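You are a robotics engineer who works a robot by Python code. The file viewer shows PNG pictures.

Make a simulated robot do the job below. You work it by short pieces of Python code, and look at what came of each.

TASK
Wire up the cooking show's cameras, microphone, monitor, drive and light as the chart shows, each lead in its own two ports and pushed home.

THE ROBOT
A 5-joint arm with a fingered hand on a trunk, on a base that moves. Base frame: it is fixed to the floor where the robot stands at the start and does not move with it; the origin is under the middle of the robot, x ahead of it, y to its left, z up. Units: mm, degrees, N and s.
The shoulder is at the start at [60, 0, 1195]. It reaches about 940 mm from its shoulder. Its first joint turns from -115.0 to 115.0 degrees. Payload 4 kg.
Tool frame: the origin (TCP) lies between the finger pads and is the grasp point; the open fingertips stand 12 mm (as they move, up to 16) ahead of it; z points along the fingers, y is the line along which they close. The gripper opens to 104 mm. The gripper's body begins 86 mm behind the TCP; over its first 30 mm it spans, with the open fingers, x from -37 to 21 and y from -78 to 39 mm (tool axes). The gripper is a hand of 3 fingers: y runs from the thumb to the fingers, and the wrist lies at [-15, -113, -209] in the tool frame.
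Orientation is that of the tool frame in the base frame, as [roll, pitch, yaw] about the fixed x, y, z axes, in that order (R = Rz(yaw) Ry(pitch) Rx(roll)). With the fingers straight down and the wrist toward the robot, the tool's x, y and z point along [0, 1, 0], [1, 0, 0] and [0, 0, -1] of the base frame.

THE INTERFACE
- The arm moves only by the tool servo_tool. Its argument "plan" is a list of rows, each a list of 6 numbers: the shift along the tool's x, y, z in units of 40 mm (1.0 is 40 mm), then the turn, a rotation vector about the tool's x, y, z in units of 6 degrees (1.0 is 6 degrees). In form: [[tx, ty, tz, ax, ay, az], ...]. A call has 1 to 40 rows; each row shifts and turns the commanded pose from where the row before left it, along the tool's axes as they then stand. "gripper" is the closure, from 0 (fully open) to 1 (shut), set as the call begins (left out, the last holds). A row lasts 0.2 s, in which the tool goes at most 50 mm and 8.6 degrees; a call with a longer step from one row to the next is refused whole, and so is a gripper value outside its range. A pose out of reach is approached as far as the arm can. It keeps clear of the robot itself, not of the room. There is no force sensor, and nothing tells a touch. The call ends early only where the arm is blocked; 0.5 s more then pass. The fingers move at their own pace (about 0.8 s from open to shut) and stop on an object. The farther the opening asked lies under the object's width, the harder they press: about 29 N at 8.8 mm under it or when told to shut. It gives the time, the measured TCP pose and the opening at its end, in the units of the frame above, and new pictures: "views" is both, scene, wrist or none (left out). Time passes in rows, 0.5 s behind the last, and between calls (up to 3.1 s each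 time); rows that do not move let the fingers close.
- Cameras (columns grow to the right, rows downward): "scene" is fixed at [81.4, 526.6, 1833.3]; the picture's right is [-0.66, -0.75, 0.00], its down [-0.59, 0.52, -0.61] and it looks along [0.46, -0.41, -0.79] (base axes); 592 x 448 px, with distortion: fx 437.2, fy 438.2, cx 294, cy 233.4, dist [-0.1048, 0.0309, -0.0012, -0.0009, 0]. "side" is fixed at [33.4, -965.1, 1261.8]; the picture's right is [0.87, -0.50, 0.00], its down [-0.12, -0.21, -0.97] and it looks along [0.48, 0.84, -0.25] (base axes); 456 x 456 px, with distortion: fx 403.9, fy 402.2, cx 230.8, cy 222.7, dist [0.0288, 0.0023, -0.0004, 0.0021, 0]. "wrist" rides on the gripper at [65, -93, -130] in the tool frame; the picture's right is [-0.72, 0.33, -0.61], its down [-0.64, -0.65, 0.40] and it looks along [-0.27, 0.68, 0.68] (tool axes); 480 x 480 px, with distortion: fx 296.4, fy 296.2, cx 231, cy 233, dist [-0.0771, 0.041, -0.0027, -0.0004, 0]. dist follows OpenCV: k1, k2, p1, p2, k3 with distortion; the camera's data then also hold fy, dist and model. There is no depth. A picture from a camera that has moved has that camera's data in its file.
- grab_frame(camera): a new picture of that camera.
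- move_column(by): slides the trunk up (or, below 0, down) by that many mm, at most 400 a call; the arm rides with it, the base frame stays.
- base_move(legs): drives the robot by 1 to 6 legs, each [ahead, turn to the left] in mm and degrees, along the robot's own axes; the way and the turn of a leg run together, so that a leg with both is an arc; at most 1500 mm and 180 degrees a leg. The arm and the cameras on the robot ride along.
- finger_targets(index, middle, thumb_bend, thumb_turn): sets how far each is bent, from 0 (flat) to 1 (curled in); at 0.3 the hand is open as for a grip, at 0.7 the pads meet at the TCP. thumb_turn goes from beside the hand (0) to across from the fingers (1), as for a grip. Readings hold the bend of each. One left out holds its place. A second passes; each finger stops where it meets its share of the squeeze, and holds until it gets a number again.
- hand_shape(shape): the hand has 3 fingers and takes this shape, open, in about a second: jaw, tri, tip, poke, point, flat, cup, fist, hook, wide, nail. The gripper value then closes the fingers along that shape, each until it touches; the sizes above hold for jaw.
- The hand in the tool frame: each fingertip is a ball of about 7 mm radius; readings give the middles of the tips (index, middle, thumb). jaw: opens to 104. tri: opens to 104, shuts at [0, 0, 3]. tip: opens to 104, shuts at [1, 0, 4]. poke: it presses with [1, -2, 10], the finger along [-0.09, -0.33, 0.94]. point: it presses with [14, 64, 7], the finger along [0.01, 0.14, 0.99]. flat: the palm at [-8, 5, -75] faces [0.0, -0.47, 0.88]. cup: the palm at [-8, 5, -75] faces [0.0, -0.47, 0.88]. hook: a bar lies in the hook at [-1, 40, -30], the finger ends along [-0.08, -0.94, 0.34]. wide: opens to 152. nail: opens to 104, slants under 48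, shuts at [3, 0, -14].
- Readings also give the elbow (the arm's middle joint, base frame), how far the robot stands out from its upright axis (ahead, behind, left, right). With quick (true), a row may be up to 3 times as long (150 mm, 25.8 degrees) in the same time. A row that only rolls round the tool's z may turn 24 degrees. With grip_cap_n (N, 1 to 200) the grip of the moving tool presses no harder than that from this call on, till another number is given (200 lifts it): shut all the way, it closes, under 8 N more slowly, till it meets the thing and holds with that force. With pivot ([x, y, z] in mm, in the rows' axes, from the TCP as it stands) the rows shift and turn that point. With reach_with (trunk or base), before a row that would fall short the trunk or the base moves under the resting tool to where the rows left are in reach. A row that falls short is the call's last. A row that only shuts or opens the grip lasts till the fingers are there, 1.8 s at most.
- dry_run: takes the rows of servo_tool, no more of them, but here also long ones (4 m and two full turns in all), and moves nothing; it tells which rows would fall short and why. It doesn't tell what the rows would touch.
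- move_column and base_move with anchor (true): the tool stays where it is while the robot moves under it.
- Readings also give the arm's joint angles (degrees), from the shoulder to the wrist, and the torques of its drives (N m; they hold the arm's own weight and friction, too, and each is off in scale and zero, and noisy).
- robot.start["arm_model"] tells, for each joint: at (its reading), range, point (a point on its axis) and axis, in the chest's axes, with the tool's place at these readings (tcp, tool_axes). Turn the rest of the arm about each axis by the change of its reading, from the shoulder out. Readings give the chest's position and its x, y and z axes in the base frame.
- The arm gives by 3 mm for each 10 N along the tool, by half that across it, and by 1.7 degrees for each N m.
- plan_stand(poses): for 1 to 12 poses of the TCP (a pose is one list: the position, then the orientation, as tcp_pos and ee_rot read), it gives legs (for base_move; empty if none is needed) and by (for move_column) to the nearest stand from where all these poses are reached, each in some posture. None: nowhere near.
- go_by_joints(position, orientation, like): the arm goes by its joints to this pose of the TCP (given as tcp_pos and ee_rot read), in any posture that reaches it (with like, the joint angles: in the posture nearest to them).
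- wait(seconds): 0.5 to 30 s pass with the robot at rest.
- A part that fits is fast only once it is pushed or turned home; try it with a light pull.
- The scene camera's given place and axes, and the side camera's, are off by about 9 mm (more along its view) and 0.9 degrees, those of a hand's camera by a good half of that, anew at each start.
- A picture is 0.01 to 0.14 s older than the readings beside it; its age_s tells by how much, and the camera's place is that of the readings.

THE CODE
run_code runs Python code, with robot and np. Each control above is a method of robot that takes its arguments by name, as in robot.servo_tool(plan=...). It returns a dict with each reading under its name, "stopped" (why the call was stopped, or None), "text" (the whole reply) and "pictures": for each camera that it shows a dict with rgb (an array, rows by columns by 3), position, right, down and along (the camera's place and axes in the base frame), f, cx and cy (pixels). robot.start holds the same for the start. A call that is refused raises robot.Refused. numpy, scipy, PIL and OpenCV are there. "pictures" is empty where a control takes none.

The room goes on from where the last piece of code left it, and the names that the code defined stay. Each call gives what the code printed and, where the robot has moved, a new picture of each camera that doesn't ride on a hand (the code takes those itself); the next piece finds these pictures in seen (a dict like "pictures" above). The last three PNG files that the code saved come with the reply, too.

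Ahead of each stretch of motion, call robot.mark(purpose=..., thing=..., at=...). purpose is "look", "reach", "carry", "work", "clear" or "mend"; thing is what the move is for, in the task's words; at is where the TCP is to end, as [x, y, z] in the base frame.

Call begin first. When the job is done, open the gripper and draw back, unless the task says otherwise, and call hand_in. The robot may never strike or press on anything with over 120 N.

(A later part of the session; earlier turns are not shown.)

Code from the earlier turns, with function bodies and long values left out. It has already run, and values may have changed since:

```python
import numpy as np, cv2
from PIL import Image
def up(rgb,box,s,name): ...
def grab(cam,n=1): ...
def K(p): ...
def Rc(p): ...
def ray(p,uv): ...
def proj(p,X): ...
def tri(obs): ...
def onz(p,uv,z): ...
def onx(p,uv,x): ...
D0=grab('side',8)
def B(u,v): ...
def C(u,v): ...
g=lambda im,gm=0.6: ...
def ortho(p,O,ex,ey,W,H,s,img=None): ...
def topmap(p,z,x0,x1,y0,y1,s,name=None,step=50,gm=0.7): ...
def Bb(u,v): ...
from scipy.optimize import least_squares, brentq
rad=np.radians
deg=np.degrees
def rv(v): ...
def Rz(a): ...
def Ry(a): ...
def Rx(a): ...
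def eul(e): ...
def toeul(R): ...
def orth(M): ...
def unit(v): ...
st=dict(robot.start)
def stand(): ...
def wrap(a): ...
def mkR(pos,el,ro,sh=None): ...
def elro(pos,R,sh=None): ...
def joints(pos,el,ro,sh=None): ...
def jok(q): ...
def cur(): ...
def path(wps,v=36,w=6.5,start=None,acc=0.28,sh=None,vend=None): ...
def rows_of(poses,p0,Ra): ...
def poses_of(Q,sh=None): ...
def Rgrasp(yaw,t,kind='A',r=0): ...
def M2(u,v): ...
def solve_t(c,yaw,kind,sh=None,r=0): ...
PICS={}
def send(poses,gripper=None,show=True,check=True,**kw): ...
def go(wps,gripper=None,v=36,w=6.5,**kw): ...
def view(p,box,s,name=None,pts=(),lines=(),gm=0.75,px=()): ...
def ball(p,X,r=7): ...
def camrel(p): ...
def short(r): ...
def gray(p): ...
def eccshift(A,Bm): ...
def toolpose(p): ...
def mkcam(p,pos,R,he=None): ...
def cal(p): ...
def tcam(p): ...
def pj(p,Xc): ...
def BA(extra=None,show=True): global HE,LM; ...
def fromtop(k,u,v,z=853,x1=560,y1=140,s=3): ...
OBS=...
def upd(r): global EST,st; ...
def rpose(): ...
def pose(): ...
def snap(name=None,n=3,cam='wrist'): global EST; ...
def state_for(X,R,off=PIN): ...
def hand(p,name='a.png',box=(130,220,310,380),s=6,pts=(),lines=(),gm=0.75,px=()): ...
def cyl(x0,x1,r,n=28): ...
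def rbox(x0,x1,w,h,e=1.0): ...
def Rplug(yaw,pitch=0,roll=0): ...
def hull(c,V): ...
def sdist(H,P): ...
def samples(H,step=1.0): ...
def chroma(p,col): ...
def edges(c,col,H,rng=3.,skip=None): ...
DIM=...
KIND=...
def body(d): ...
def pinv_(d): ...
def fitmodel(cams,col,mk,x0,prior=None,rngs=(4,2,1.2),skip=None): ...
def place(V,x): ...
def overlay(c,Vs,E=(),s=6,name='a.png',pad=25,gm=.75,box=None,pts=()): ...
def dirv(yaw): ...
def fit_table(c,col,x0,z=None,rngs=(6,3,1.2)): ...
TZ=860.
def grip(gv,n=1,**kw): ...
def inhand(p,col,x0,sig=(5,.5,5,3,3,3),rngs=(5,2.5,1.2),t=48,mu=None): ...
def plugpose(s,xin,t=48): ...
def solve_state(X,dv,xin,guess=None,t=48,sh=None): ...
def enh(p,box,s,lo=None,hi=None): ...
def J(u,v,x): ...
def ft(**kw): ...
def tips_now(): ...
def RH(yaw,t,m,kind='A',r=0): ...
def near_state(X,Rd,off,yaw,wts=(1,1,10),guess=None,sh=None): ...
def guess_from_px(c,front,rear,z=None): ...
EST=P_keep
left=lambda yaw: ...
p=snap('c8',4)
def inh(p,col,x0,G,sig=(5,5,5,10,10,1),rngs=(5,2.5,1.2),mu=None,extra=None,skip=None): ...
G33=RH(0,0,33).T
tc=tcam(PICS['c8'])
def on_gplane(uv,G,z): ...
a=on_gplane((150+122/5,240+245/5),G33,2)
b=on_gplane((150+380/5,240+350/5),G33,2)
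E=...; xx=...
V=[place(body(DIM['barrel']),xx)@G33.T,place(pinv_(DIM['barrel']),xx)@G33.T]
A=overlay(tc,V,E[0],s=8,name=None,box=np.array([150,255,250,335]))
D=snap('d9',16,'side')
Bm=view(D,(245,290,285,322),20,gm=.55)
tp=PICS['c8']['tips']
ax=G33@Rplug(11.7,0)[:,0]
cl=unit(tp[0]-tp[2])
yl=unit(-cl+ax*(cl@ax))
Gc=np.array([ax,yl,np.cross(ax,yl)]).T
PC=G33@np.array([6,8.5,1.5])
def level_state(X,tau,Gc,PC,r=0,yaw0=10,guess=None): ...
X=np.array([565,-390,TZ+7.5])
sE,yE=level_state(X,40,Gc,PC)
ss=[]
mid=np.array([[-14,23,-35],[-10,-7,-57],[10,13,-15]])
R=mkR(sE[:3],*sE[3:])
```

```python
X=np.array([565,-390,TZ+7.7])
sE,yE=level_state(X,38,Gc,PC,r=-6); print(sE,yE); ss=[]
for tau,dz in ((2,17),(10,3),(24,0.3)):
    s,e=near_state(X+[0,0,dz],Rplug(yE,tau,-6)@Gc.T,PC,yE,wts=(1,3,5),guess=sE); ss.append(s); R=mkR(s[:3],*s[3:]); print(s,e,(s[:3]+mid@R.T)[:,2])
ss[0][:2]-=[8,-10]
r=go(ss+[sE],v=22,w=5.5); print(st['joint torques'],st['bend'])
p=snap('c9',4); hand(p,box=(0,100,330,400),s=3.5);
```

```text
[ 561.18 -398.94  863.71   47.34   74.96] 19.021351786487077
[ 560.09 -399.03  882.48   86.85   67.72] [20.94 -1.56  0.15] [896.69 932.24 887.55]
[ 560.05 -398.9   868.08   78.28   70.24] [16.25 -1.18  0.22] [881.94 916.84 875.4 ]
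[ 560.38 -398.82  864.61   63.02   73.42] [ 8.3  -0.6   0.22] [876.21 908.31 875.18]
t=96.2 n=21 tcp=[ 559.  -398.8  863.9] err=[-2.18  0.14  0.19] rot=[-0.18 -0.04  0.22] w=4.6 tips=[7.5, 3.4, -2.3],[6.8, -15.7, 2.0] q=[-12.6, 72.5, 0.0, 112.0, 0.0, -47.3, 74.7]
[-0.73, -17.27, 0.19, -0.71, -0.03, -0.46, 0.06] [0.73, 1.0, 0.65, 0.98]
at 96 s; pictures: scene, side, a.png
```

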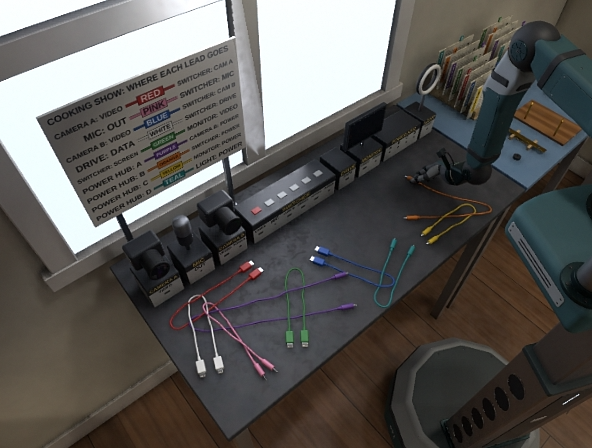

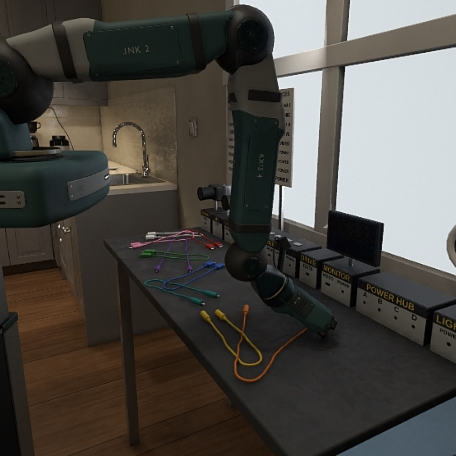

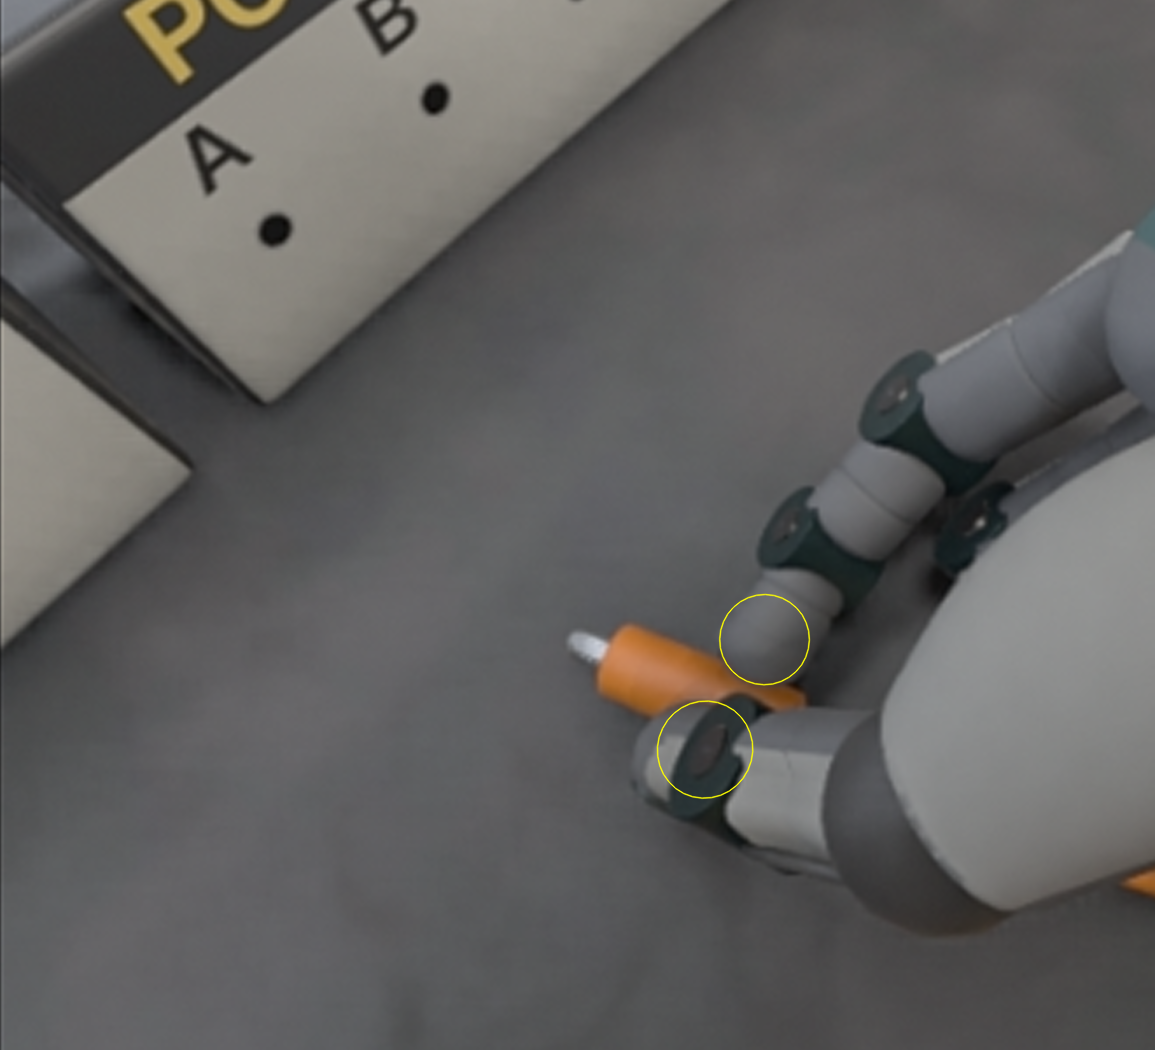

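```python
PY=dict(CAMA=405,MIC=310,CAMB_V=235,CAMB_P=185,SW_A=110,SW_MIC=60,SW_B=10,SW_DRIVE=-40,SW_SCREEN=-90,SW_POWER=-140,DRIVE=-215,MON_V=-290,MON_P=-340,HUB_A=-408,HUB_B=-458,HUB_C=-508,HUB_D=-558,LIGHT=-632)
PORT={k:np.array([690+0.032*y,y,897.]) for k,y in PY.items()}; PYAW=-1.85
from scipy import ndimage as ndi
def findport(c,k,rng=11,s=3,dbg=False,X=None):
    X=PORT[k] if X is None else X; ey=dirv(PYAW-90); ez=np.array([0,0,-1.]); Wd=2*rng+20; Hh=2*min(rng,9)+10
    d=c['position']-X
    if d@dirv(PYAW)>-0.12*np.linalg.norm(d): return None
    uv=proj(c,X); Xc=(X-c['position'])@Rc(c)
    if Xc[2]<30 or np.hypot(*Xc[:2])/Xc[2]>1.2 or not(6<uv[0]<c['rgb'].shape[1]-7 and 6<uv[1]<c['rgb'].shape[0]-7): return None
    O=X-ey*Wd/2-ez*Hh/2; im=ortho(c,O,ey,ez,Wd,Hh,s,(c['f32'].mean(2)/255).astype(np.float32)); im=np.clip(im,0,1)**2.2
    bg=np.percentile(im,65); m=np.clip(1-im/max(bg,1e-4),0,1); lab,n=ndi.label(m>0.6); best=None
    for i in range(1,n+1):
        b=lab==i; a=b.sum()/s/s
        if a<5 or a>130 or b[0].any() or b[-1].any() or b[:,0].any() or b[:,-1].any(): continue
        bb=ndi.binary_dilation(b,iterations=int(1.7*s)); ring=ndi.binary_dilation(bb,iterations=s)&~bb
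        if np.percentile(m[ring],90)>0.4: continue
        w=np.clip(1-im/np.median(im[ring])-0.1,0,None)*bb; cy,cx=ndi.center_of_mass(w); dd=np.hypot(cx/s-Wd/2,cy/s-Hh/2)
        if dd<rng and (best is None or dd<best[0]): best=(dd,O+ey*cx/s+ez*cy/s,a,np.ptp(np.nonzero(b)[1])/s,np.ptp(np.nonzero(b)[0])/s)
    if best is None: return None
    return proj(c,best[1]),best[1],best[2:]
s=cur(); r=go([s+[4,-3,12,0,0],s+[35,-35,33,0,0]],v=14)
p=snap('c10',5); hand(p,box=(0,100,330,400),s=3.5)
for k in ('a0','a1','a3','b1','c2','c3','c4','c6','c9','c10'):
    c=cal(PICS[k]); o={n:findport(c,n) for n in PORT}
    print(k,{n:(v[1].round(1).tolist(),np.round(v[2][1:],1).tolist()) for n,v in o.items() if v})
```

```text
t=98.3 n=8 tcp=[ 595.7 -434.7  895.4] err=[ 0.33 -1.76 -1.75] rot=[-0.02  0.06 -0.12] w=0.1 tips=[6.9, 3.5, -1.1],[6.2, -7.8, 1.8] q=[-9.9, 67.8, 0.0, 108.7, 0.0, -39.2, 74.7]
a0 {}
a1 {'SW_A': ([693.4, 107.5, 897.6], [15.7, 6.3]), 'SW_MIC': ([691.8, 57.3, 898.4], [4.7, 4.7]), 'SW_B': ([690.2, 7.5, 899.3], [15.3, 6.0]), 'SW_DRIVE': ([688.6, -42.3, 900.1], [13.3, 6.3])}
a3 {'SW_A': ([693.5, 108.5, 897.2], [15.7, 6.3]), 'SW_MIC': ([691.9, 58.5, 898.0], [4.7, 4.7]), 'SW_B': ([690.3, 8.7, 898.7], [15.3, 6.0]), 'SW_DRIVE': ([688.7, -41.1, 899.5], [13.7, 6.3])}
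b1 {'SW_SCREEN': ([687.1, -90.4, 897.5], [15.7, 5.7]), 'SW_POWER': ([685.5, -140.6, 898.2], [6.7, 6.3]), 'DRIVE': ([683.1, -215.1, 899.2], [13.3, 5.7]), 'MON_V': ([680.8, -288.5, 900.2], [15.0, 6.0]), 'MON_P': ([679.2, -336.8, 901.0], [6.3, 6.0]), 'HUB_A': ([677.2, -399.3, 901.6], [6.3, 6.0])}
c2 {'MON_V': ([680.8, -288.6, 902.3], [14.7, 6.0]), 'MON_P': ([679.2, -336.8, 903.1], [6.3, 6.3]), 'HUB_C': ([673.6, -512.0, 905.8], [6.0, 6.3])}
c3 {}
c4 {}
c6 {'MON_P': ([679.2, -336.3, 901.6], [6.0, 6.3]), 'HUB_A': ([677.3, -398.3, 902.1], [6.0, 6.3])}
c9 {'HUB_A': ([677.1, -404.7, 898.8], [6.7, 6.3])}
c10 {'HUB_A': ([677.0, -406.1, 900.2], [6.3, 6.3])}
at 98 s; pictures: scene, side, a.png
```

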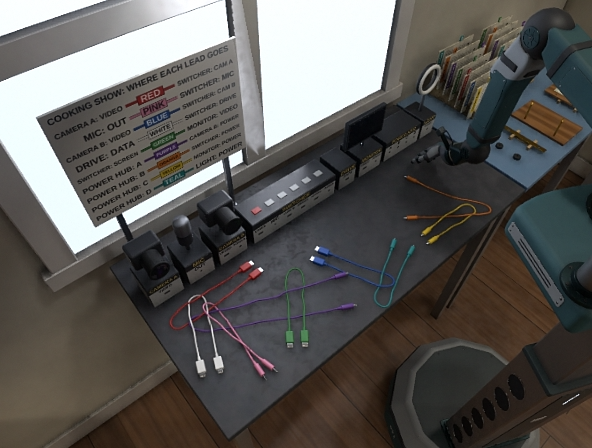

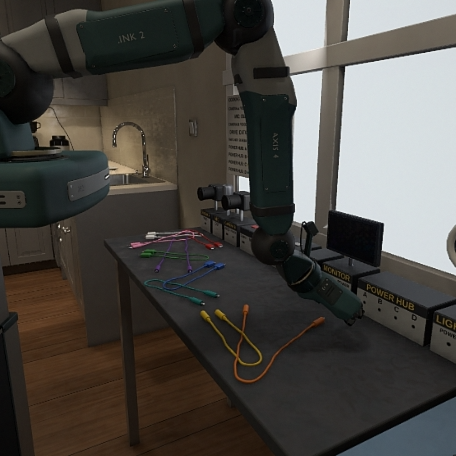

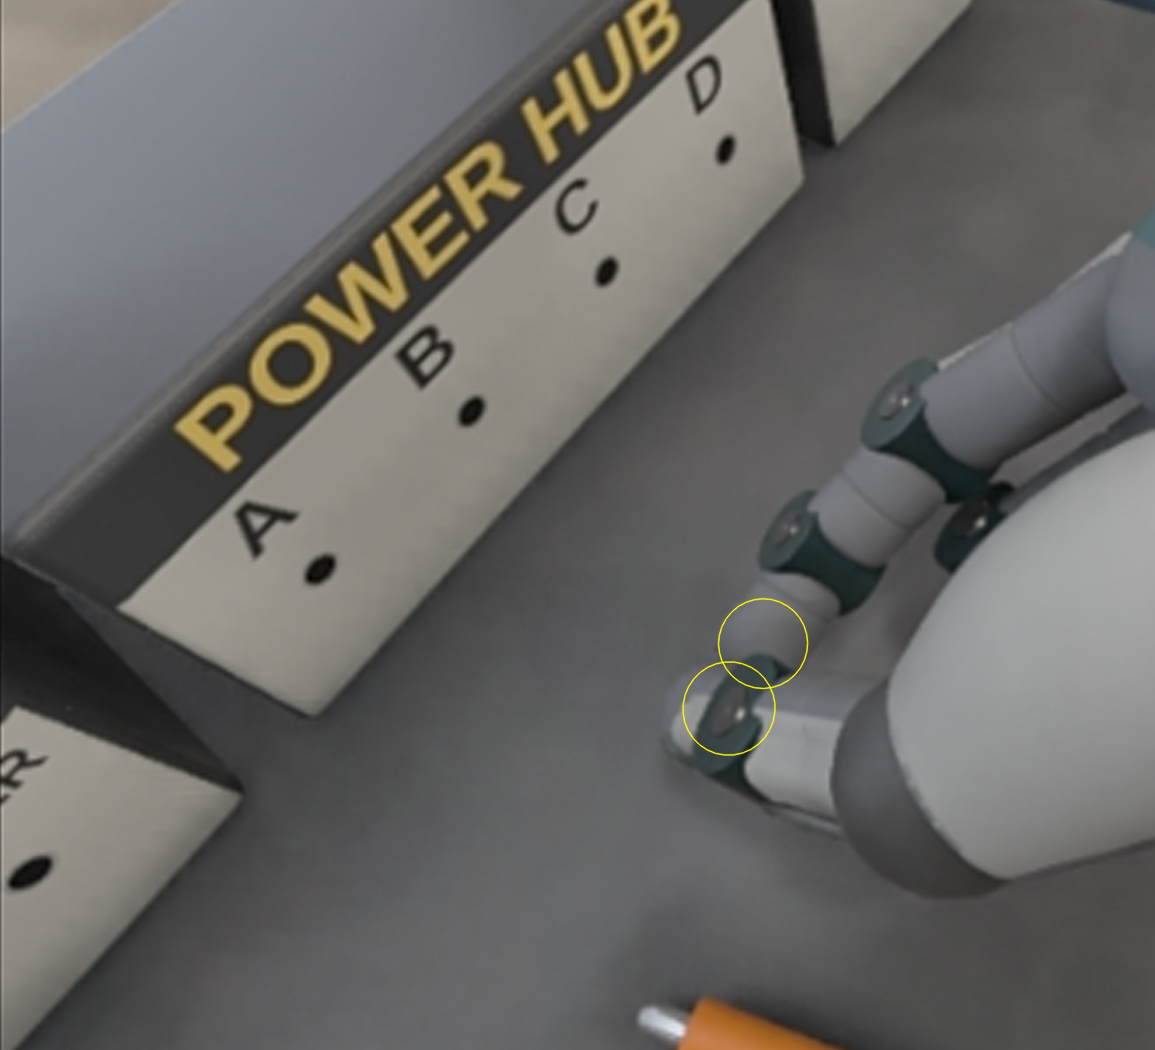

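```python
for k,y in (('HUB_A',-405),('HUB_B',-445),('HUB_C',-485),('HUB_D',-525),('LIGHT',-598)): PORT[k]=np.array([690+0.032*y+2,y,897.5])
for k in ('b1','c2','c3','c4','c6','c9','c10'):
    c=cal(PICS[k]); o={n:findport(c,n) for n in PORT}
    print(k,{n:(v[1].round(1).tolist()) for n,v in o.items() if v})
c=cal(PICS['c10']); x,E,res,sd=fit_table(c,'orange',guess_from_px(c,(197,394),(250,412))); print(x,res)
overlay(c,[place(body(DIM['barrel']),x)],E,s=6);
for m,t in ((14,40),(14,35),(8,45)):
    print(m,t,near_state(x[:3]-17*dirv(x[3]),RH(x[3],t,m),np.array([6,-8,1.]),x[3],wts=(3,3,3)))
```

```text
b1 {'SW_SCREEN': [687.1, -90.4, 897.5], 'SW_POWER': [685.5, -140.6, 898.2], 'DRIVE': [683.1, -215.1, 899.2], 'MON_V': [680.8, -288.5, 900.2], 'MON_P': [679.2, -336.8, 901.0], 'HUB_A': [679.1, -402.2, 899.4], 'HUB_B': [677.9, -440.5, 899.9]}
c2 {'MON_V': [680.8, -288.6, 902.3], 'MON_P': [679.2, -336.8, 903.1], 'HUB_A': [679.2, -400.9, 901.4], 'HUB_B': [677.9, -439.4, 902.0], 'HUB_C': [676.7, -477.7, 902.6]}
c3 {}
c4 {}
c6 {'MON_P': [679.2, -336.3, 901.6], 'HUB_A': [679.2, -400.5, 900.3]}
c9 {'HUB_A': [679.0, -405.1, 897.4], 'HUB_B': [677.8, -444.6, 897.7], 'HUB_C': [676.5, -483.8, 898.0], 'HUB_D': [675.3, -522.7, 898.3], 'LIGHT': [673.1, -590.2, 898.8]}
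c10 {'HUB_A': [679.0, -406.1, 897.9], 'HUB_B': [677.7, -445.7, 898.5], 'HUB_C': [676.5, -485.0, 899.0], 'HUB_D': [675.2, -523.8, 899.6], 'LIGHT': [673.1, -591.2, 900.6]}
[ 583.42 -383.57  866.     15.35    0.      0.  ] [0.1]
14 40 (array([ 565.54, -396.79,  861.2 ,   44.88,   66.89]), array([ 1.13, -0.68,  1.34]))
14 35 (array([ 565.37, -396.84,  861.32,   49.09,   65.14]), array([ 2.43, -1.45,  2.46]))
8 45 (array([ 565.91, -396.83,  861.12,   38.44,   68.64]), array([ 3.04, -1.81,  4.52]))
at 98 s; pictures: a.png
```

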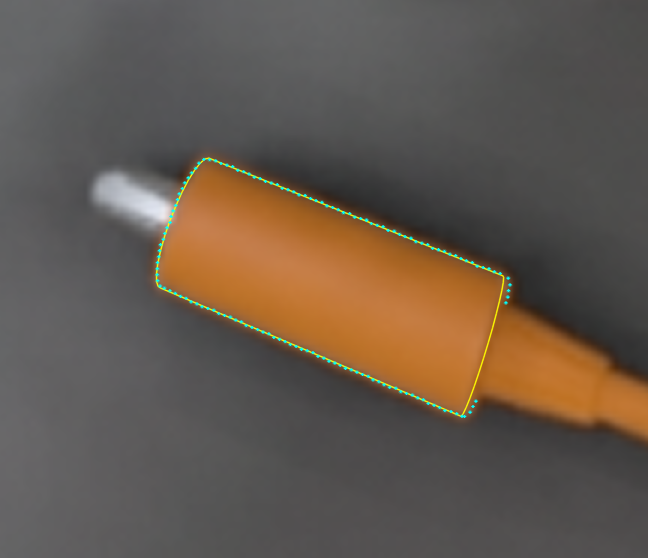

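```python
OBS=[o for o in OBS if o[1] not in PORT]
def addports(k,names=None,sg=0.3):
    global OBS
    OBS=[o for o in OBS if not(o[0]==k and o[1] in PORT)]; c=cal(PICS[k]); n=0
    for nm in (names or PORT):
        v=findport(c,nm)
        if v: OBS.append((k,nm,v[0],sg)); n+=1
    return n
for k in ('a1','a3','b1','c2','c6','c9','c10'): addports(k)
def plane_prior(X):
    P=np.array([X[k] for k in PORT if k in X]); A=np.c_[np.ones(len(P)),P[:,1]]; co=np.linalg.lstsq(A,P[:,0],rcond=None)[0]
    return np.r_[(P[:,0]-A@co)/0.1,(P[:,2]-P[:,2].mean())/0.1]
d=BA(plane_prior)
for k,v in d.items(): print(k,v)
for k in PORT:
    if k in LM: print(k,LM[k])
```

```text
HE [-3.31  7.33  5.7  -0.28  0.15  0.16] +- [0.78 1.04 1.15 0.13 0.09 0.13] rms px 0.22 chi2 28.6 dof 63
  tool [0.2, 23, 4.2] [-0.1 -0.1]
  tool [0, 22.4, 4.4] [ 0.8 -1.3]
  tool [1.1, 58.2, 3.1] [0.8 0.2]
  tool [6.3, 58.5, 2.2] [0.9 0.4]
  tool [-10.7, 59.3, 4.2] [-1.3  0.2]
a1 [-0.05  0.19 -0.1   0.05  0.03  0.01]
a3 [ 0.11 -0.24  0.17 -0.03 -0.03 -0.06]
a4 [-0.12  0.05 -0.11  0.03  0.01  0.  ]
b1 [ 0.2   0.28  0.08 -0.01 -0.01  0.01]
c10 [ 0.33  0.32  0.04  0.03 -0.    0.02]
c2 [-0.16 -0.29 -0.08 -0.02  0.02 -0.01]
c6 [-0.35 -0.09 -0.2  -0.01  0.03 -0.01]
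c9 [ 0.04 -0.22  0.2  -0.05 -0.02 -0.  ]
SW_A [694.7  106.9  893.49]
SW_MIC [693.47  56.63 893.5 ]
SW_B [692.26   6.46 893.51]
SW_DRIVE [691.03 -43.94 893.52]
SW_SCREEN [689.86 -90.89 893.5 ]
SW_POWER [ 688.63 -141.24  893.5 ]
DRIVE [ 686.79 -216.63  893.5 ]
MON_V [ 684.95 -291.8   893.51]
MON_P [ 683.75 -341.84  893.53]
HUB_A [ 682.11 -406.88  893.5 ]
HUB_B [ 681.14 -446.97  893.49]
HUB_C [ 680.15 -487.1   893.49]
HUB_D [ 679.18 -527.05  893.5 ]
LIGHT [ 677.47 -596.95  893.5 ]
at 98 s; pictures: none, as the robot has not moved
```

```python
SP=dict(SW_A=0,SW_MIC=50,SW_B=100,SW_DRIVE=150,SW_SCREEN=200,SW_POWER=250,DRIVE=325,MON_V=400,MON_P=450,HUB_A=515,HUB_B=555,HUB_C=595,HUB_D=635,LIGHT=705)
def plane_prior(X):
    ks=[k for k in PORT if k in X]; P=np.array([X[k] for k in ks]); A=np.c_[np.ones(len(P)),P[:,1]]; co=np.linalg.lstsq(A,P[:,0],rcond=None)[0]
    s=np.array([X[k][1]*np.hypot(1,co[1])+SP[k] for k in ks if k in SP])
    return np.r_[(P[:,0]-A@co)/0.1,(P[:,2]-P[:,2].mean())/0.1,(s-s.mean())/0.15]
for k in PORT:
    if k in LM: PORT[k]=LM[k].copy()
PYAW=-1.45
for k in ('a1','a3','b1','c2','c6','c9','c10'): addports(k)
d=BA(plane_prior)
for k,v in d.items(): print(k,v)
print([(k,LM[k].round(1).tolist()) for k in ('SW_A','SW_DRIVE','HUB_A','LIGHT','p2tip')])
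for k in PORT:
    if k in LM: PORT[k]=LM[k].copy()
def fixcam(p,d):
    q=dict(p); M=rv(rad(d[3:]))@Rc(p); q['position']=p['position']+d[:3]; q['right'],q['down'],q['along']=M.T; return q
def ctr(p,uv,r=2.5):
    im=(p['f32'].mean(2)/255)**2.2; uv=np.array(uv,float)
    for it in range(3):
        u,v=np.round(uv).astype(int); R_=int(r+2); yy,xx=np.mgrid[v-R_:v+R_+1,u-R_:u+R_+1]; a=im[v-R_:v+R_+1,u-R_:u+R_+1]; dd=np.hypot(xx-uv[0],yy-uv[1])
        w=np.clip(1-a/np.percentile(a[dd<r+1.5],70)-.08,0,None)*(dd<r+.5); uv=np.array([(w*xx).sum(),(w*yy).sum()])/w.sum()
    return uv
def C5(u,v): return (190+(u+.5)/5-.5,190+(v+.5)/5-.5)
DO={k:ctr(D0,C5(*uv)) for k,uv in dict(SW_A=(265,261),SW_B=(349,301),SW_DRIVE=(395,324),SW_SCREEN=(446,350),SW_POWER=(498,376),DRIVE=(588,421),MON_V=(688,470),MON_P=(764,507),HUB_A=(872,561),HUB_B=(946,598),HUB_C=(1028,638),HUB_D=(1117,683),LIGHT=(1294,771)).items()}
def f(dd): c=fixcam(D0,dd); return np.r_[np.concatenate([(proj(c,PORT[k])-uv)/0.2 for k,uv in DO.items()]),dd/[6,6,6,.6,.6,.6]]
s=least_squares(f,np.zeros(6)); DD=s.x; print('side',DD,np.abs(s.fun[:-6]).max()*.2)
ims=[]
for dk,wk,box in (('d4','c2',(240,250,310,295)),('d6','c4',(235,285,305,330)),('d2','a12',(150,245,220,290)),('d8','c6',(240,280,310,325))):
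    c=cal(PICS[wk]); T=c['P']+c['tips']@c['R'].T; dc=fixcam(PICS[dk],DD); ims.append(view(dc,box,11,pts=T,lines=[ball(dc,X) for X in T],gm=.55))
Image.fromarray(np.vstack([np.hstack(ims[:2]),np.hstack(ims[2:])])).save('a.png')
Dc=fixcam(D0,DD); c2=cal(PICS['c2'])
for col,x0 in (('orange',[505.96,-263.77,864,61.47]),('orange',[477.16,-253.7,864,54.38]),('yellow',[405.99,-242.02,864,89.21]),('yellow',[375.65,-230.46,864,85.])):
    x,sd,E,res=fitmodel([c2,Dc],col,lambda x:place(body(DIM['barrel']),np.r_[x,0,0]),x0,rngs=(4,2,1.2)); print(col,x,sd,res)
```

```text
HE [-3.97  7.92  6.79 -0.39  0.15  0.06] +- [0.58 0.79 0.84 0.1  0.09 0.1 ] rms px 0.21 chi2 31.5 dof 79
  tool [0.2, 23, 4.2] [-0.3  0. ]
  tool [0, 22.4, 4.4] [ 0.6 -1.1]
  tool [1.1, 58.2, 3.1] [0.8 0.2]
  tool [6.3, 58.5, 2.2] [0.8 0.3]
  tool [-10.7, 59.3, 4.2] [-1.2  0.3]
a1 [-0.05  0.28 -0.18  0.05  0.05  0.04]
a3 [ 0.1  -0.22  0.11 -0.04 -0.01 -0.01]
a4 [-0.08  0.17 -0.13  0.03  0.   -0.  ]
b1 [ 0.23 -0.06 -0.08  0.    0.   -0.01]
c10 [ 0.28  0.56  0.14  0.03 -0.01  0.01]
c2 [-0.24 -0.39 -0.05 -0.04  0.02 -0.02]
c6 [-0.36 -0.19 -0.1  -0.01  0.01 -0.03]
c9 [ 0.12 -0.15  0.28 -0.03 -0.03 -0.02]
[('SW_A', [693.8, 107.8, 893.0]), ('SW_DRIVE', [690.3, -42.2, 893.0]), ('HUB_A', [682.0, -407.1, 892.9]), ('LIGHT', [677.7, -597.0, 893.0]), ('p2tip', [379.9, 59.8, 867.4])]
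side [-0.79  2.8   3.54  0.27 -0.34  0.06] 0.14376427700514682
orange [ 506.17 -265.49  864.96   61.28] [0.11 0.11 0.5  0.31] [0.18, 0.32]
orange [ 477.92 -255.4   864.75   54.27] [0.17 0.11 0.57 0.3 ] [0.21, 0.4]
yellow [ 409.15 -243.94  866.88   89.01] [0.17 0.07 0.26 0.31] [0.17, 0.45]
yellow [ 379.92 -232.65  867.06   84.71] [0.2  0.07 0.26 0.3 ] [0.15, 0.52]
at 98 s; pictures: a.png
```

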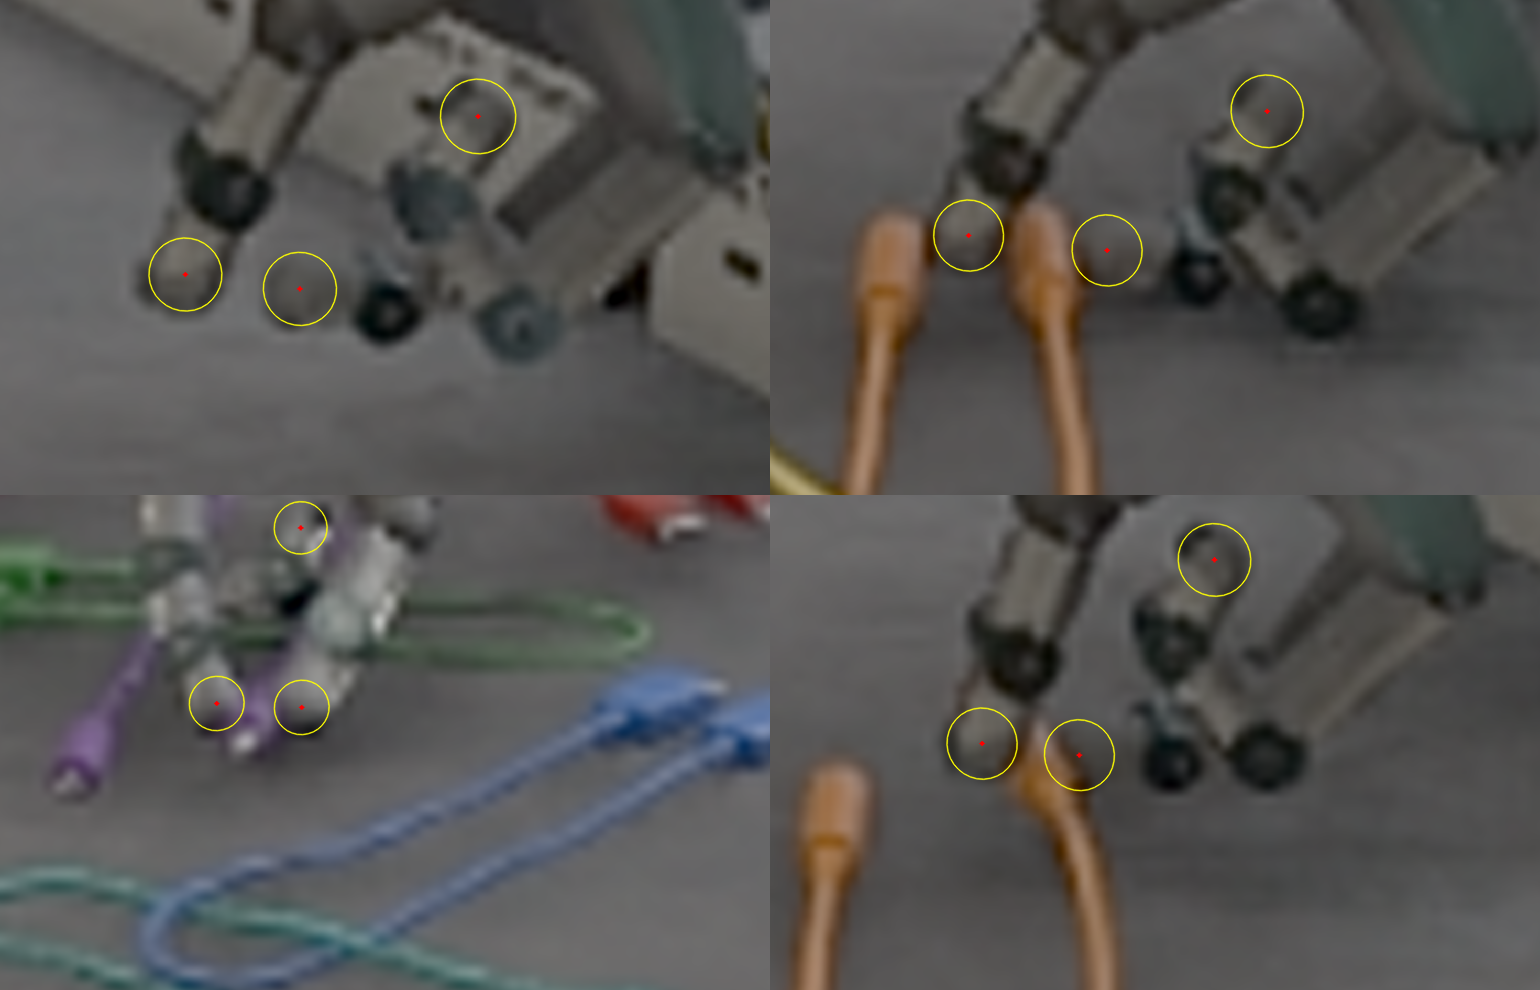

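```python
def face(c,k,wl=40,wr=40,up_=45,dn=45,s=5):
    X=PORT[k]; ey=dirv(PYAW-90); im=g(ortho(c,X-ey*wl+[0,0,up_],ey,[0,0,-1],wl+wr,up_+dn,s).astype(float),.7).copy()
    for dz in range(-40,41,10): cv2.line(im,(0,int((up_-dz)*s)),(12,int((up_-dz)*s)),(255,255,0),1); cv2.putText(im,str(dz),(14,int((up_-dz)*s)+4),0,.4,(255,255,0),1)
    return im
Image.fromarray(np.hstack([face(cal(PICS[k]),n) for k,n in (('c10','HUB_A'),('c9','HUB_A'),('b1','DRIVE'),('c2','MON_P'))])).save('a.png')
def freez(ks,col,x0):
    x,sd,E,res=fitmodel([cal(PICS[k]) for k in ks],col,lambda x:place(body(DIM['barrel']),np.r_[x,0,0]),x0,rngs=(4,2,1.2)); print(ks,col,x,sd,res)
freez(['a3','a5'],'purple',[419,48,866,-125]); freez(['a3','a5'],'purple',[383,65,866,-119]); freez(['c10'],'orange',[583.4,-383.6,866,15.4]); freez(['c2','c3'],'orange',[506,-265,866,61]);freez(['c2','c4'],'orange',[477.9,-255.4,866,54]);freez(['c2','c6'],'orange',[477.9,-255.4,866,54])
for k in ('a6','a9','c4','c5','c9'):
    c=cal(PICS[k]); print(k,(c['P']+c['tips']@c['R'].T)[[0,2],2])
```

```text
['a3', 'a5'] purple [ 418.6    48.6   866.28 -125.31] [0.09 0.07 0.1  0.25] [0.22, 0.25]
['a3', 'a5'] purple [ 383.5    65.16  866.45 -119.86] [0.12 0.08 0.11 0.44] [0.21, 0.2]
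['c10'] orange [ 585.29 -384.46  863.44   15.09] [0.11 0.08 0.53 0.17] [0.12]
['c2', 'c3'] orange [ 505.75 -266.38  863.31   61.24] [0.12 0.12 0.45 0.18] [0.3, 0.17]
['c2', 'c4'] orange [ 477.43 -255.86  863.82   54.28] [0.12 0.06 0.29 0.13] [0.21, 0.13]
['c2', 'c6'] orange [ 477.36 -255.47  863.55   54.15] [0.14 0.07 0.39 0.15] [0.3, 0.17]
a6 [867.88 870.12]
a9 [868.71 870.06]
c4 [870.72 873.75]
c5 [870.88 868.07]
c9 [869.92 872.19]
at 98 s; pictures: a.png
```

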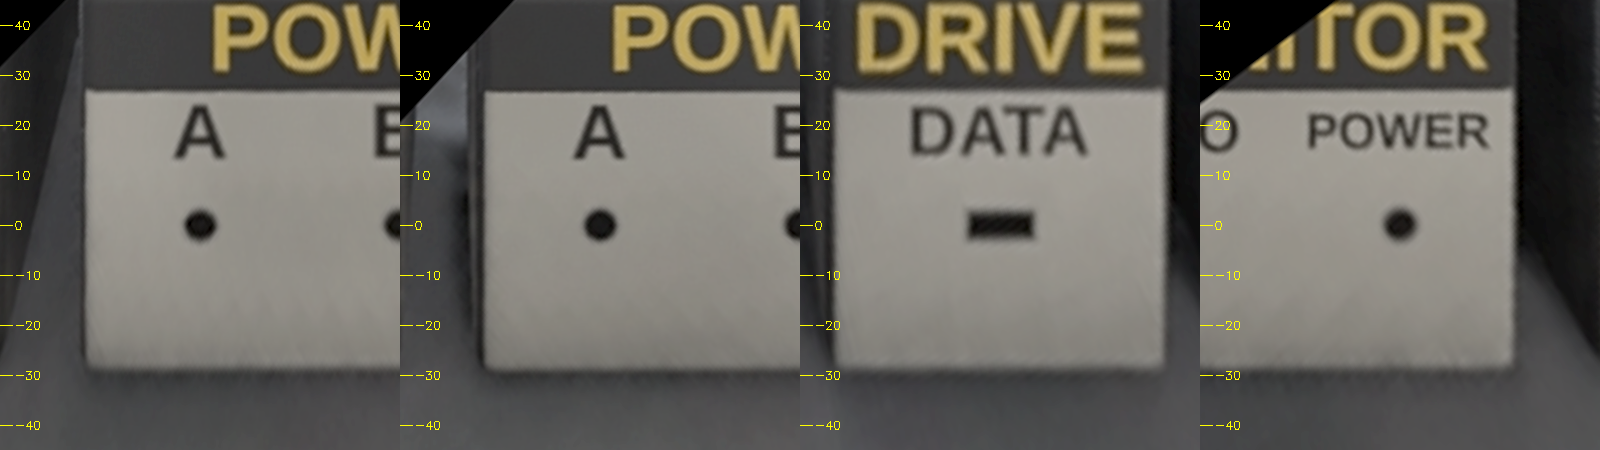

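```python
TZ=859.5
robot.mark(purpose='reach',thing='orange lead, first plug',at=[566,-393,868])
r=upd(robot.hand_shape(shape='tip')); print(st['fingertips'])
r=upd(robot.base_move(legs=[[0,-62],[-190,0],[0,45]],anchor=True)); short(r); print(r['text'][:300])
```

```text
[[1.6, 58.4, 2.7], [-9.2, -3.5, -46.5], [-0.9, -57.7, 1.6]]
{'time': 101.5, 'tcp_pos': [595.6, -434.9, 895.3], 'ee_rot': [-156.0, -41.1, 2.0], 'joint angles': [-20.0, 68.0, 0.0, 108.2, 0.0, -39.0, 75.5], 'robot x, y, heading': [3.9, -269.5, -37.1], 'chest position': [8.1, -268.8, 1323.7], 'stands out': [626.0, 286.0, 326.0, 326.0]} [  55.75 -305.27 1323.69  -37.43]
time: 101.5
tcp_pos: [595.6, -434.9, 895.3]
ee_rot: [-156.0, -41.1, 2.0]
gripper_width: 99.0
shape: tip
bend: [0.3, 0.93, 0.34, 0.97]
fingertips: [[0.2, 58.6, 2.0], [-9.2, -3.5, -46.5], [0.2, -60.3, 1.9]]
joint angles: [-20.0, 68.0, 0.0, 108.2, 0.0, -39.0, 75.5]
joint torques: [-0.34, -19.9, 0.17, -
at 102 s; pictures: scene, side
```

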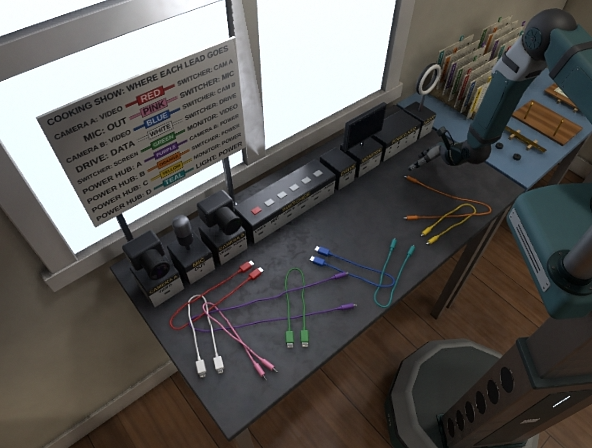

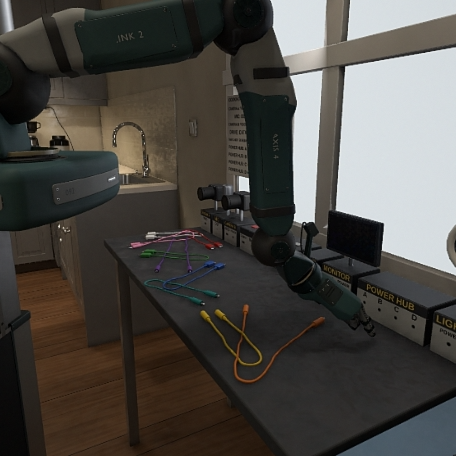

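```python
s=cur(); r=go([s+[-35,20,55,0,-10]],gripper=0.76,grip_cap_n=200)
r=upd(robot.base_move(legs=[[0,-53],[-190,0],[0,45]])); short(r)
r=ft(index=0.63,middle=1.0,thumb_bend=0.61,thumb_turn=0.96)
p=snap('e1',4); hand(p,box=(0,100,330,480),s=3);
print(addports('e1'))
```

```text
t=103.2 n=6 tcp=[ 559.7 -414.9  950.3] err=[-0.9  0.   0. ] rot=[-0.03  0.14 -0.05] w=25.9 tips=[1.2, 14.2, 3.3],[-0.8, -18.9, 2.1] q=[-20.8, 56.9, 0.0, 121.0, 0.0, -40.7, 65.5]
{'time': 109.1, 'tcp_pos': [541.5, -283.5, 952.0], 'ee_rot': [-163.9, -38.1, 9.0], 'joint angles': [-20.9, 57.1, 0.0, 120.9, 0.0, -40.6, 65.5], 'robot x, y, heading': [9.3, -76.1, -43.7], 'chest position': [9.2, -78.7, 1323.2], 'stands out': [567.0, 286.0, 326.0, 326.0]} [  52.6  -120.13 1323.2   -43.67]
t=109.9 w=21.8 tips=[[6.6, 15.2, 4.1], [-10.7, -6.7, -57.3], [4.8, -19.6, 3.9]] bend=[0.63, 1.0, 0.62, 0.98] shape=fingers
8
at 110 s; pictures: scene, side, a.png
```

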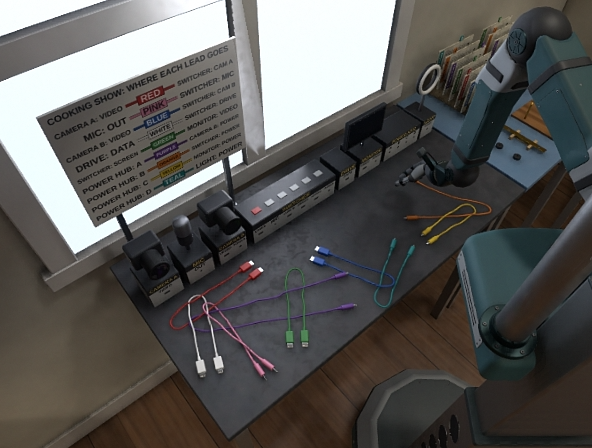

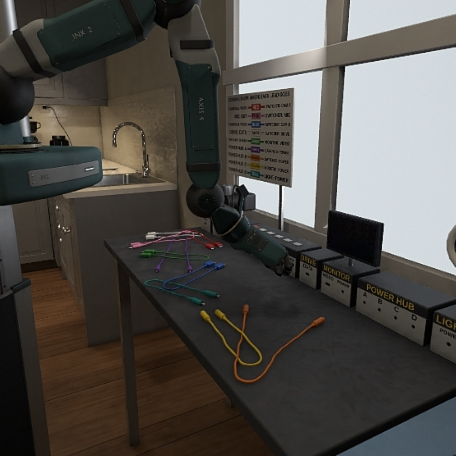

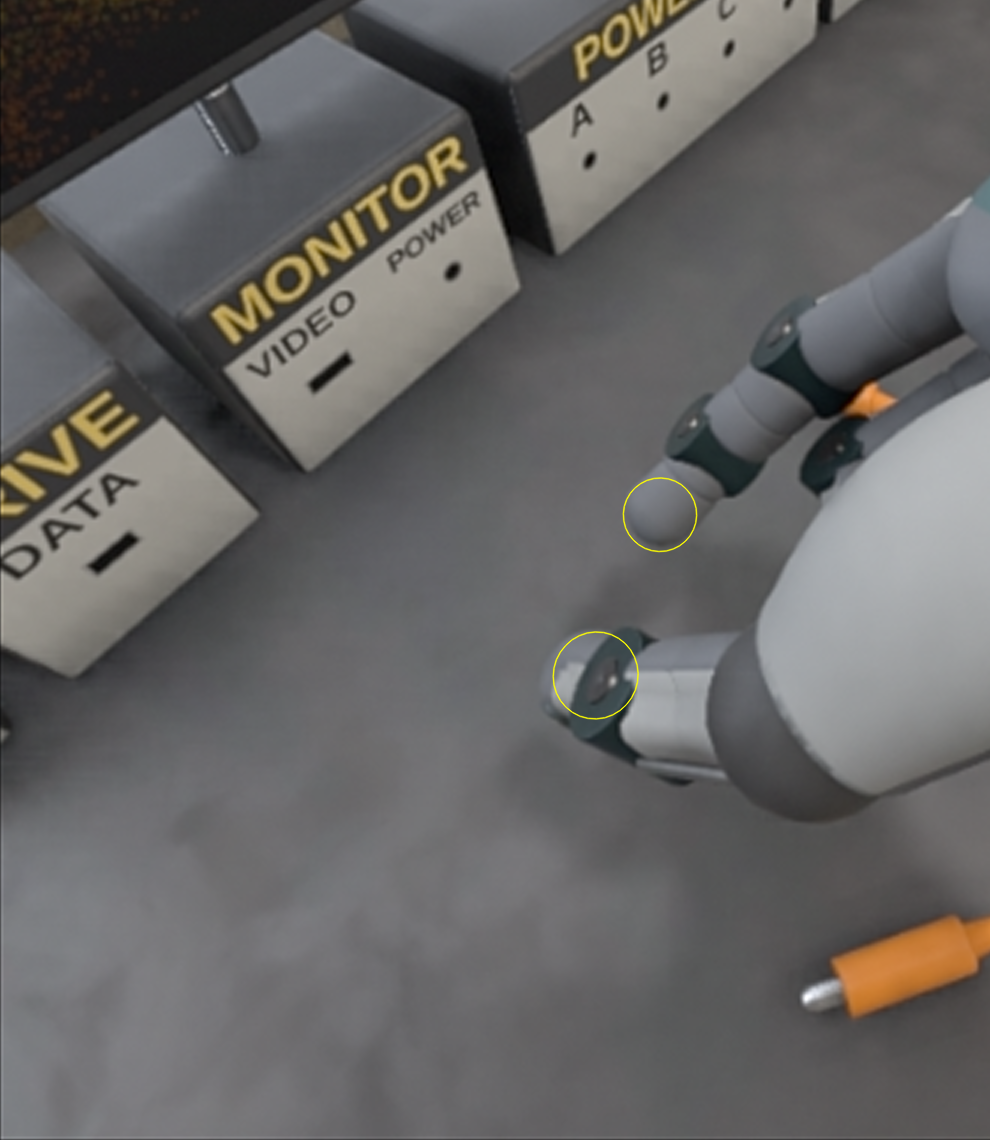

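```python
def localize(k,names=None,sp=(.7,.7,.55,.13,.13,.13),show=True,sg=0.25):
    """pose of the tool from the readings and the ports seen in picture k"""
    global EST
    p=PICS[k]; P0,R0_=toolpose(p); d=np.zeros(6)
    for it in range(2):
        c=mkcam(p,P0+d[:3],rv(rad(d[3:]))@R0_); ob={n:findport(c,n,rng=8) for n in (names or PORT) if n not in USED and n in KNOWN}; ob={n:v[0] for n,v in ob.items() if v}
        if not ob: p['fit']=(P0,R0_); EST=p['fit']; return None
        X=np.array([PORT[n] for n in ob]); U=np.array(list(ob.values()))
        def f(d):
            c=mkcam(p,P0+d[:3],rv(rad(d[3:]))@R0_); return np.r_[((pj(c,(X-c['position'])@Rc(c))-U)/sg).ravel(),d/sp]
        s=least_squares(f,d,loss='soft_l1',f_scale=2.5); d=s.x
    p['fit']=(P0+d[:3],rv(rad(d[3:]))@R0_); p['ports']=ob; EST=p['fit']
    if show: print('loc',k,d,list(ob),'max px',(np.abs(s.fun[:-6]).max()*sg).round(2))
    return d
USED=set(); KNOWN=set(SP)
localize('e1')
tc=tcam(PICS['e1'])
def JJ(uv,x): return onx(tc,uv,x).round(1)
for xx_ in (13,15,17): print(xx_,'jaw: thumb IP',JJ((200.4,326.4),xx_),'DIP',JJ((229.3,241.7),xx_),'PIP',JJ((260,211),xx_+2))
print('tip: thumb IP',JJ((208.8,334.6),10),'DIP',JJ((130+648/6,220+160/6),9),PICS['a9']['tips'][[0,2]])
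print('nail: thumb IP',JJ((170+128/4,160+793/4),11),'DIP',JJ((170+332/4,160+288/4),10),PICS['n1']['tips'][[0,2]])
print('visual thumb centre: nail',JJ((190+360/10,290+310/10),1.6),'f3',JJ((170+175/4,160+762/4),-7.4))
```

```text
loc e1 [-0.68 -0.08 -0.5  -0.02  0.09  0.01] ['DRIVE', 'MON_V', 'MON_P', 'HUB_A', 'HUB_B', 'HUB_C', 'HUB_D', 'LIGHT'] max px 0.07
13 jaw: thumb IP [ 13.  -30.8 -17.6] DIP [13.  28.7 -5.5] PIP [ 15.   36.7 -30.6]
15 jaw: thumb IP [ 15. -33. -22.] DIP [ 15.   23.9 -10.4] PIP [ 17.   31.4 -34.6]
17 jaw: thumb IP [ 17.  -35.3 -26.4] DIP [ 17.   19.2 -15.3] PIP [ 19.   26.1 -38.6]
tip: thumb IP [ 10.  -33.6 -21.7] DIP [  9.   25.4 -10.5] [[  0.7  18.2   4.2]
 [ -0.1 -19.9   2.6]]
nail: thumb IP [ 11.  -45.  -26.1] DIP [ 10.   29.3 -22.6] [[  1.8  18.3 -13.6]
 [  1.6 -19.5 -16.3]]
visual thumb centre: nail [  1.6 -20.2 -15.6] f3 [ -7.4 -27.2   1.3]
at 110 s; pictures: none, as the robot has not moved
```

```python
xo=np.array([583.9,-383.9,TZ+6,15.3,0,0]); PIN=np.array([0.4,-0.5,3.6])
X=xo[:3]-17*dirv(xo[3]); s,e=near_state(X,RH(xo[3],42,0,r=3),PIN,xo[3],wts=(5,1,10)); print(s,e)
sh_=s+np.r_[-14*dirv(xo[3])[:2],17,0,0]
r=go([sh_],v=30,gripper=0.77); print(st['shape'],st['fingertips'])
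p=snap('e2',4); localize('e2'); c=cal(p); x,E,res,sd=fit_table(c,'orange',xo[[0,1,3]]); print(x,res); hand(p,box=(110,200,310,380),s=4);
```

```text
[ 565.06 -389.7   867.88   38.59   58.84] [ 0.   -0.05  0.  ]
t=111.9 n=8 tcp=[ 549.9 -394.2  884.9] err=[-1.65 -0.8   0.02] rot=[-0.12  0.06 -0.16] w=25.5 tips=[0.8, 18.9, 4.3],[0.4, -20.0, 3.2] q=[-11.0, 72.7, 0.0, 104.8, 0.0, -48.9, 58.8]
tip [[0.8, 18.9, 4.3], [-8.4, -4.4, -48.0], [0.4, -20.0, 3.2]]
loc e2 [ 1.    0.15  0.05  0.07 -0.    0.08] ['HUB_A', 'HUB_B', 'HUB_C', 'HUB_D', 'LIGHT'] max px 0.08
[ 585.47 -385.67  865.5    14.39    0.      0.  ] [0.26]
at 112 s; pictures: scene, side, a.png
```

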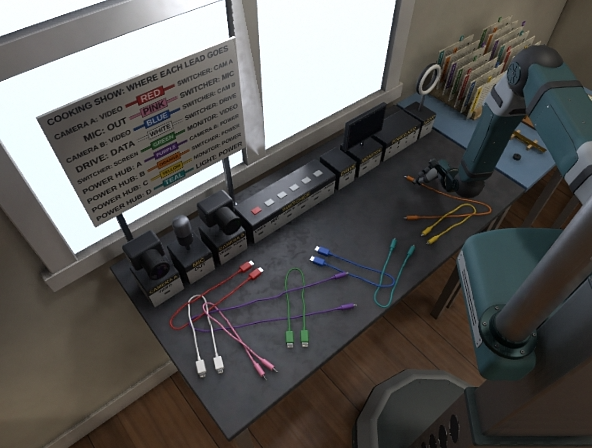

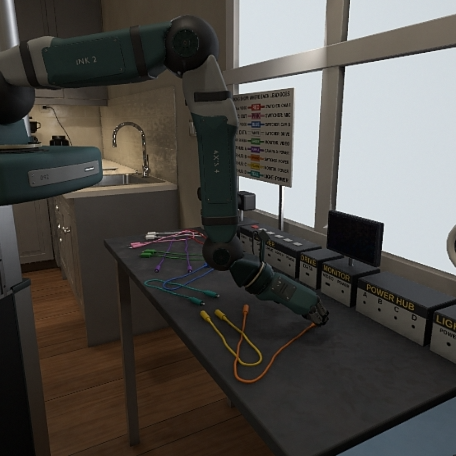

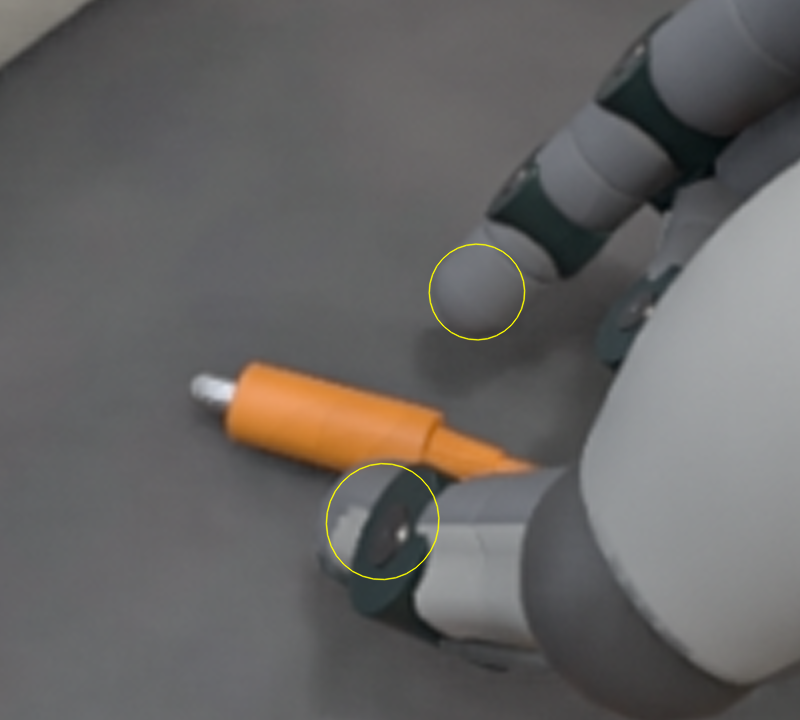

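```python
E_=EST; localize('c10'); localize('c9'); EST=E_
x,sd,E,res=fitmodel([cal(PICS['c10']),cal(PICS['e2'])],'orange',lambda x:place(body(DIM['barrel']),np.r_[x,0,0]),x[:4],rngs=(4,2,1.2)); print(x,res)
xo=np.r_[x,0,0]
X=xo[:3]-16*dirv(xo[3])+[0,0,1.5]; s,e=near_state(X,RH(xo[3],42,0,r=3),PIN,xo[3],wts=(5,1,10)); print(s,e)
tq=np.array(st['joint torques'])
r=go([s+[-3,-1,7,0,0],s],v=9,grip_cap_n=6); print(np.array(st['joint torques'])-tq)
p=snap('e3',4); localize('e3'); c=cal(p); print('tips z',(c['P']+c['tips']@c['R'].T)[[0,2],2]); A=hand(p,None,box=(150,230,280,360),s=5)
grip(1.0)
p=snap('e4',4); localize('e4'); c=cal(p); print('tips z',(c['P']+c['tips']@c['R'].T)[[0,2],2]); Bm=hand(p,None,box=(150,230,280,360),s=5)
Image.fromarray(np.hstack([A,Bm])).save('a.png')
```

```text
loc c10 [ 0.28  0.58  0.15  0.03 -0.01 -0.  ] ['HUB_A', 'HUB_B', 'HUB_C', 'HUB_D', 'LIGHT'] max px 0.05
loc c9 [ 0.13 -0.14  0.28 -0.03 -0.03 -0.03] ['HUB_A', 'HUB_B', 'HUB_C', 'HUB_D', 'LIGHT'] max px 0.06
[ 584.66 -384.92  866.8    14.87] [0.28, 0.19]
[ 566.71 -390.34  870.64   38.08   59.59] [ 0.03 -0.83  0.01]
t=113.5 n=6 tcp=[ 565.4 -389.7  871.6] err=[-1.31  0.64  0.96] rot=[-0.19 -0.29 -0.05] w=25.4 tips=[0.7, 19.4, 4.5],[0.4, -20.0, 3.2] q=[-12.1, 75.7, 0.0, 101.0, 0.0, -48.9, 59.4]
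[-0.65  3.14  0.04  0.83  0.04  0.89 -0.08]
loc e3 [ 0.29 -0.41  0.63 -0.05 -0.06 -0.02] ['HUB_A', 'HUB_B', 'HUB_C', 'HUB_D', 'LIGHT'] max px 0.05
tips z [868.36 870.94]
t=115.2 tcp=[566.7, -390.5, 872.2] w=5.0 tips=[[0.6, 8.3, 3.7], [-9.4, -3.8, -51.8], [0.4, -13.0, 2.0]] bend=[0.68, 0.96, 0.66, 1.0] tq=[-0.81, -16.85, 0.09, -0.81, -0.01, 0.14, -0.09]
loc e4 [ 0.02 -0.02  0.28 -0.05 -0.03 -0.02] ['HUB_A', 'HUB_B', 'HUB_C', 'HUB_D', 'LIGHT'] max px 0.06
tips z [869.14 871.27]
at 115 s; pictures: scene, side, a.png
```

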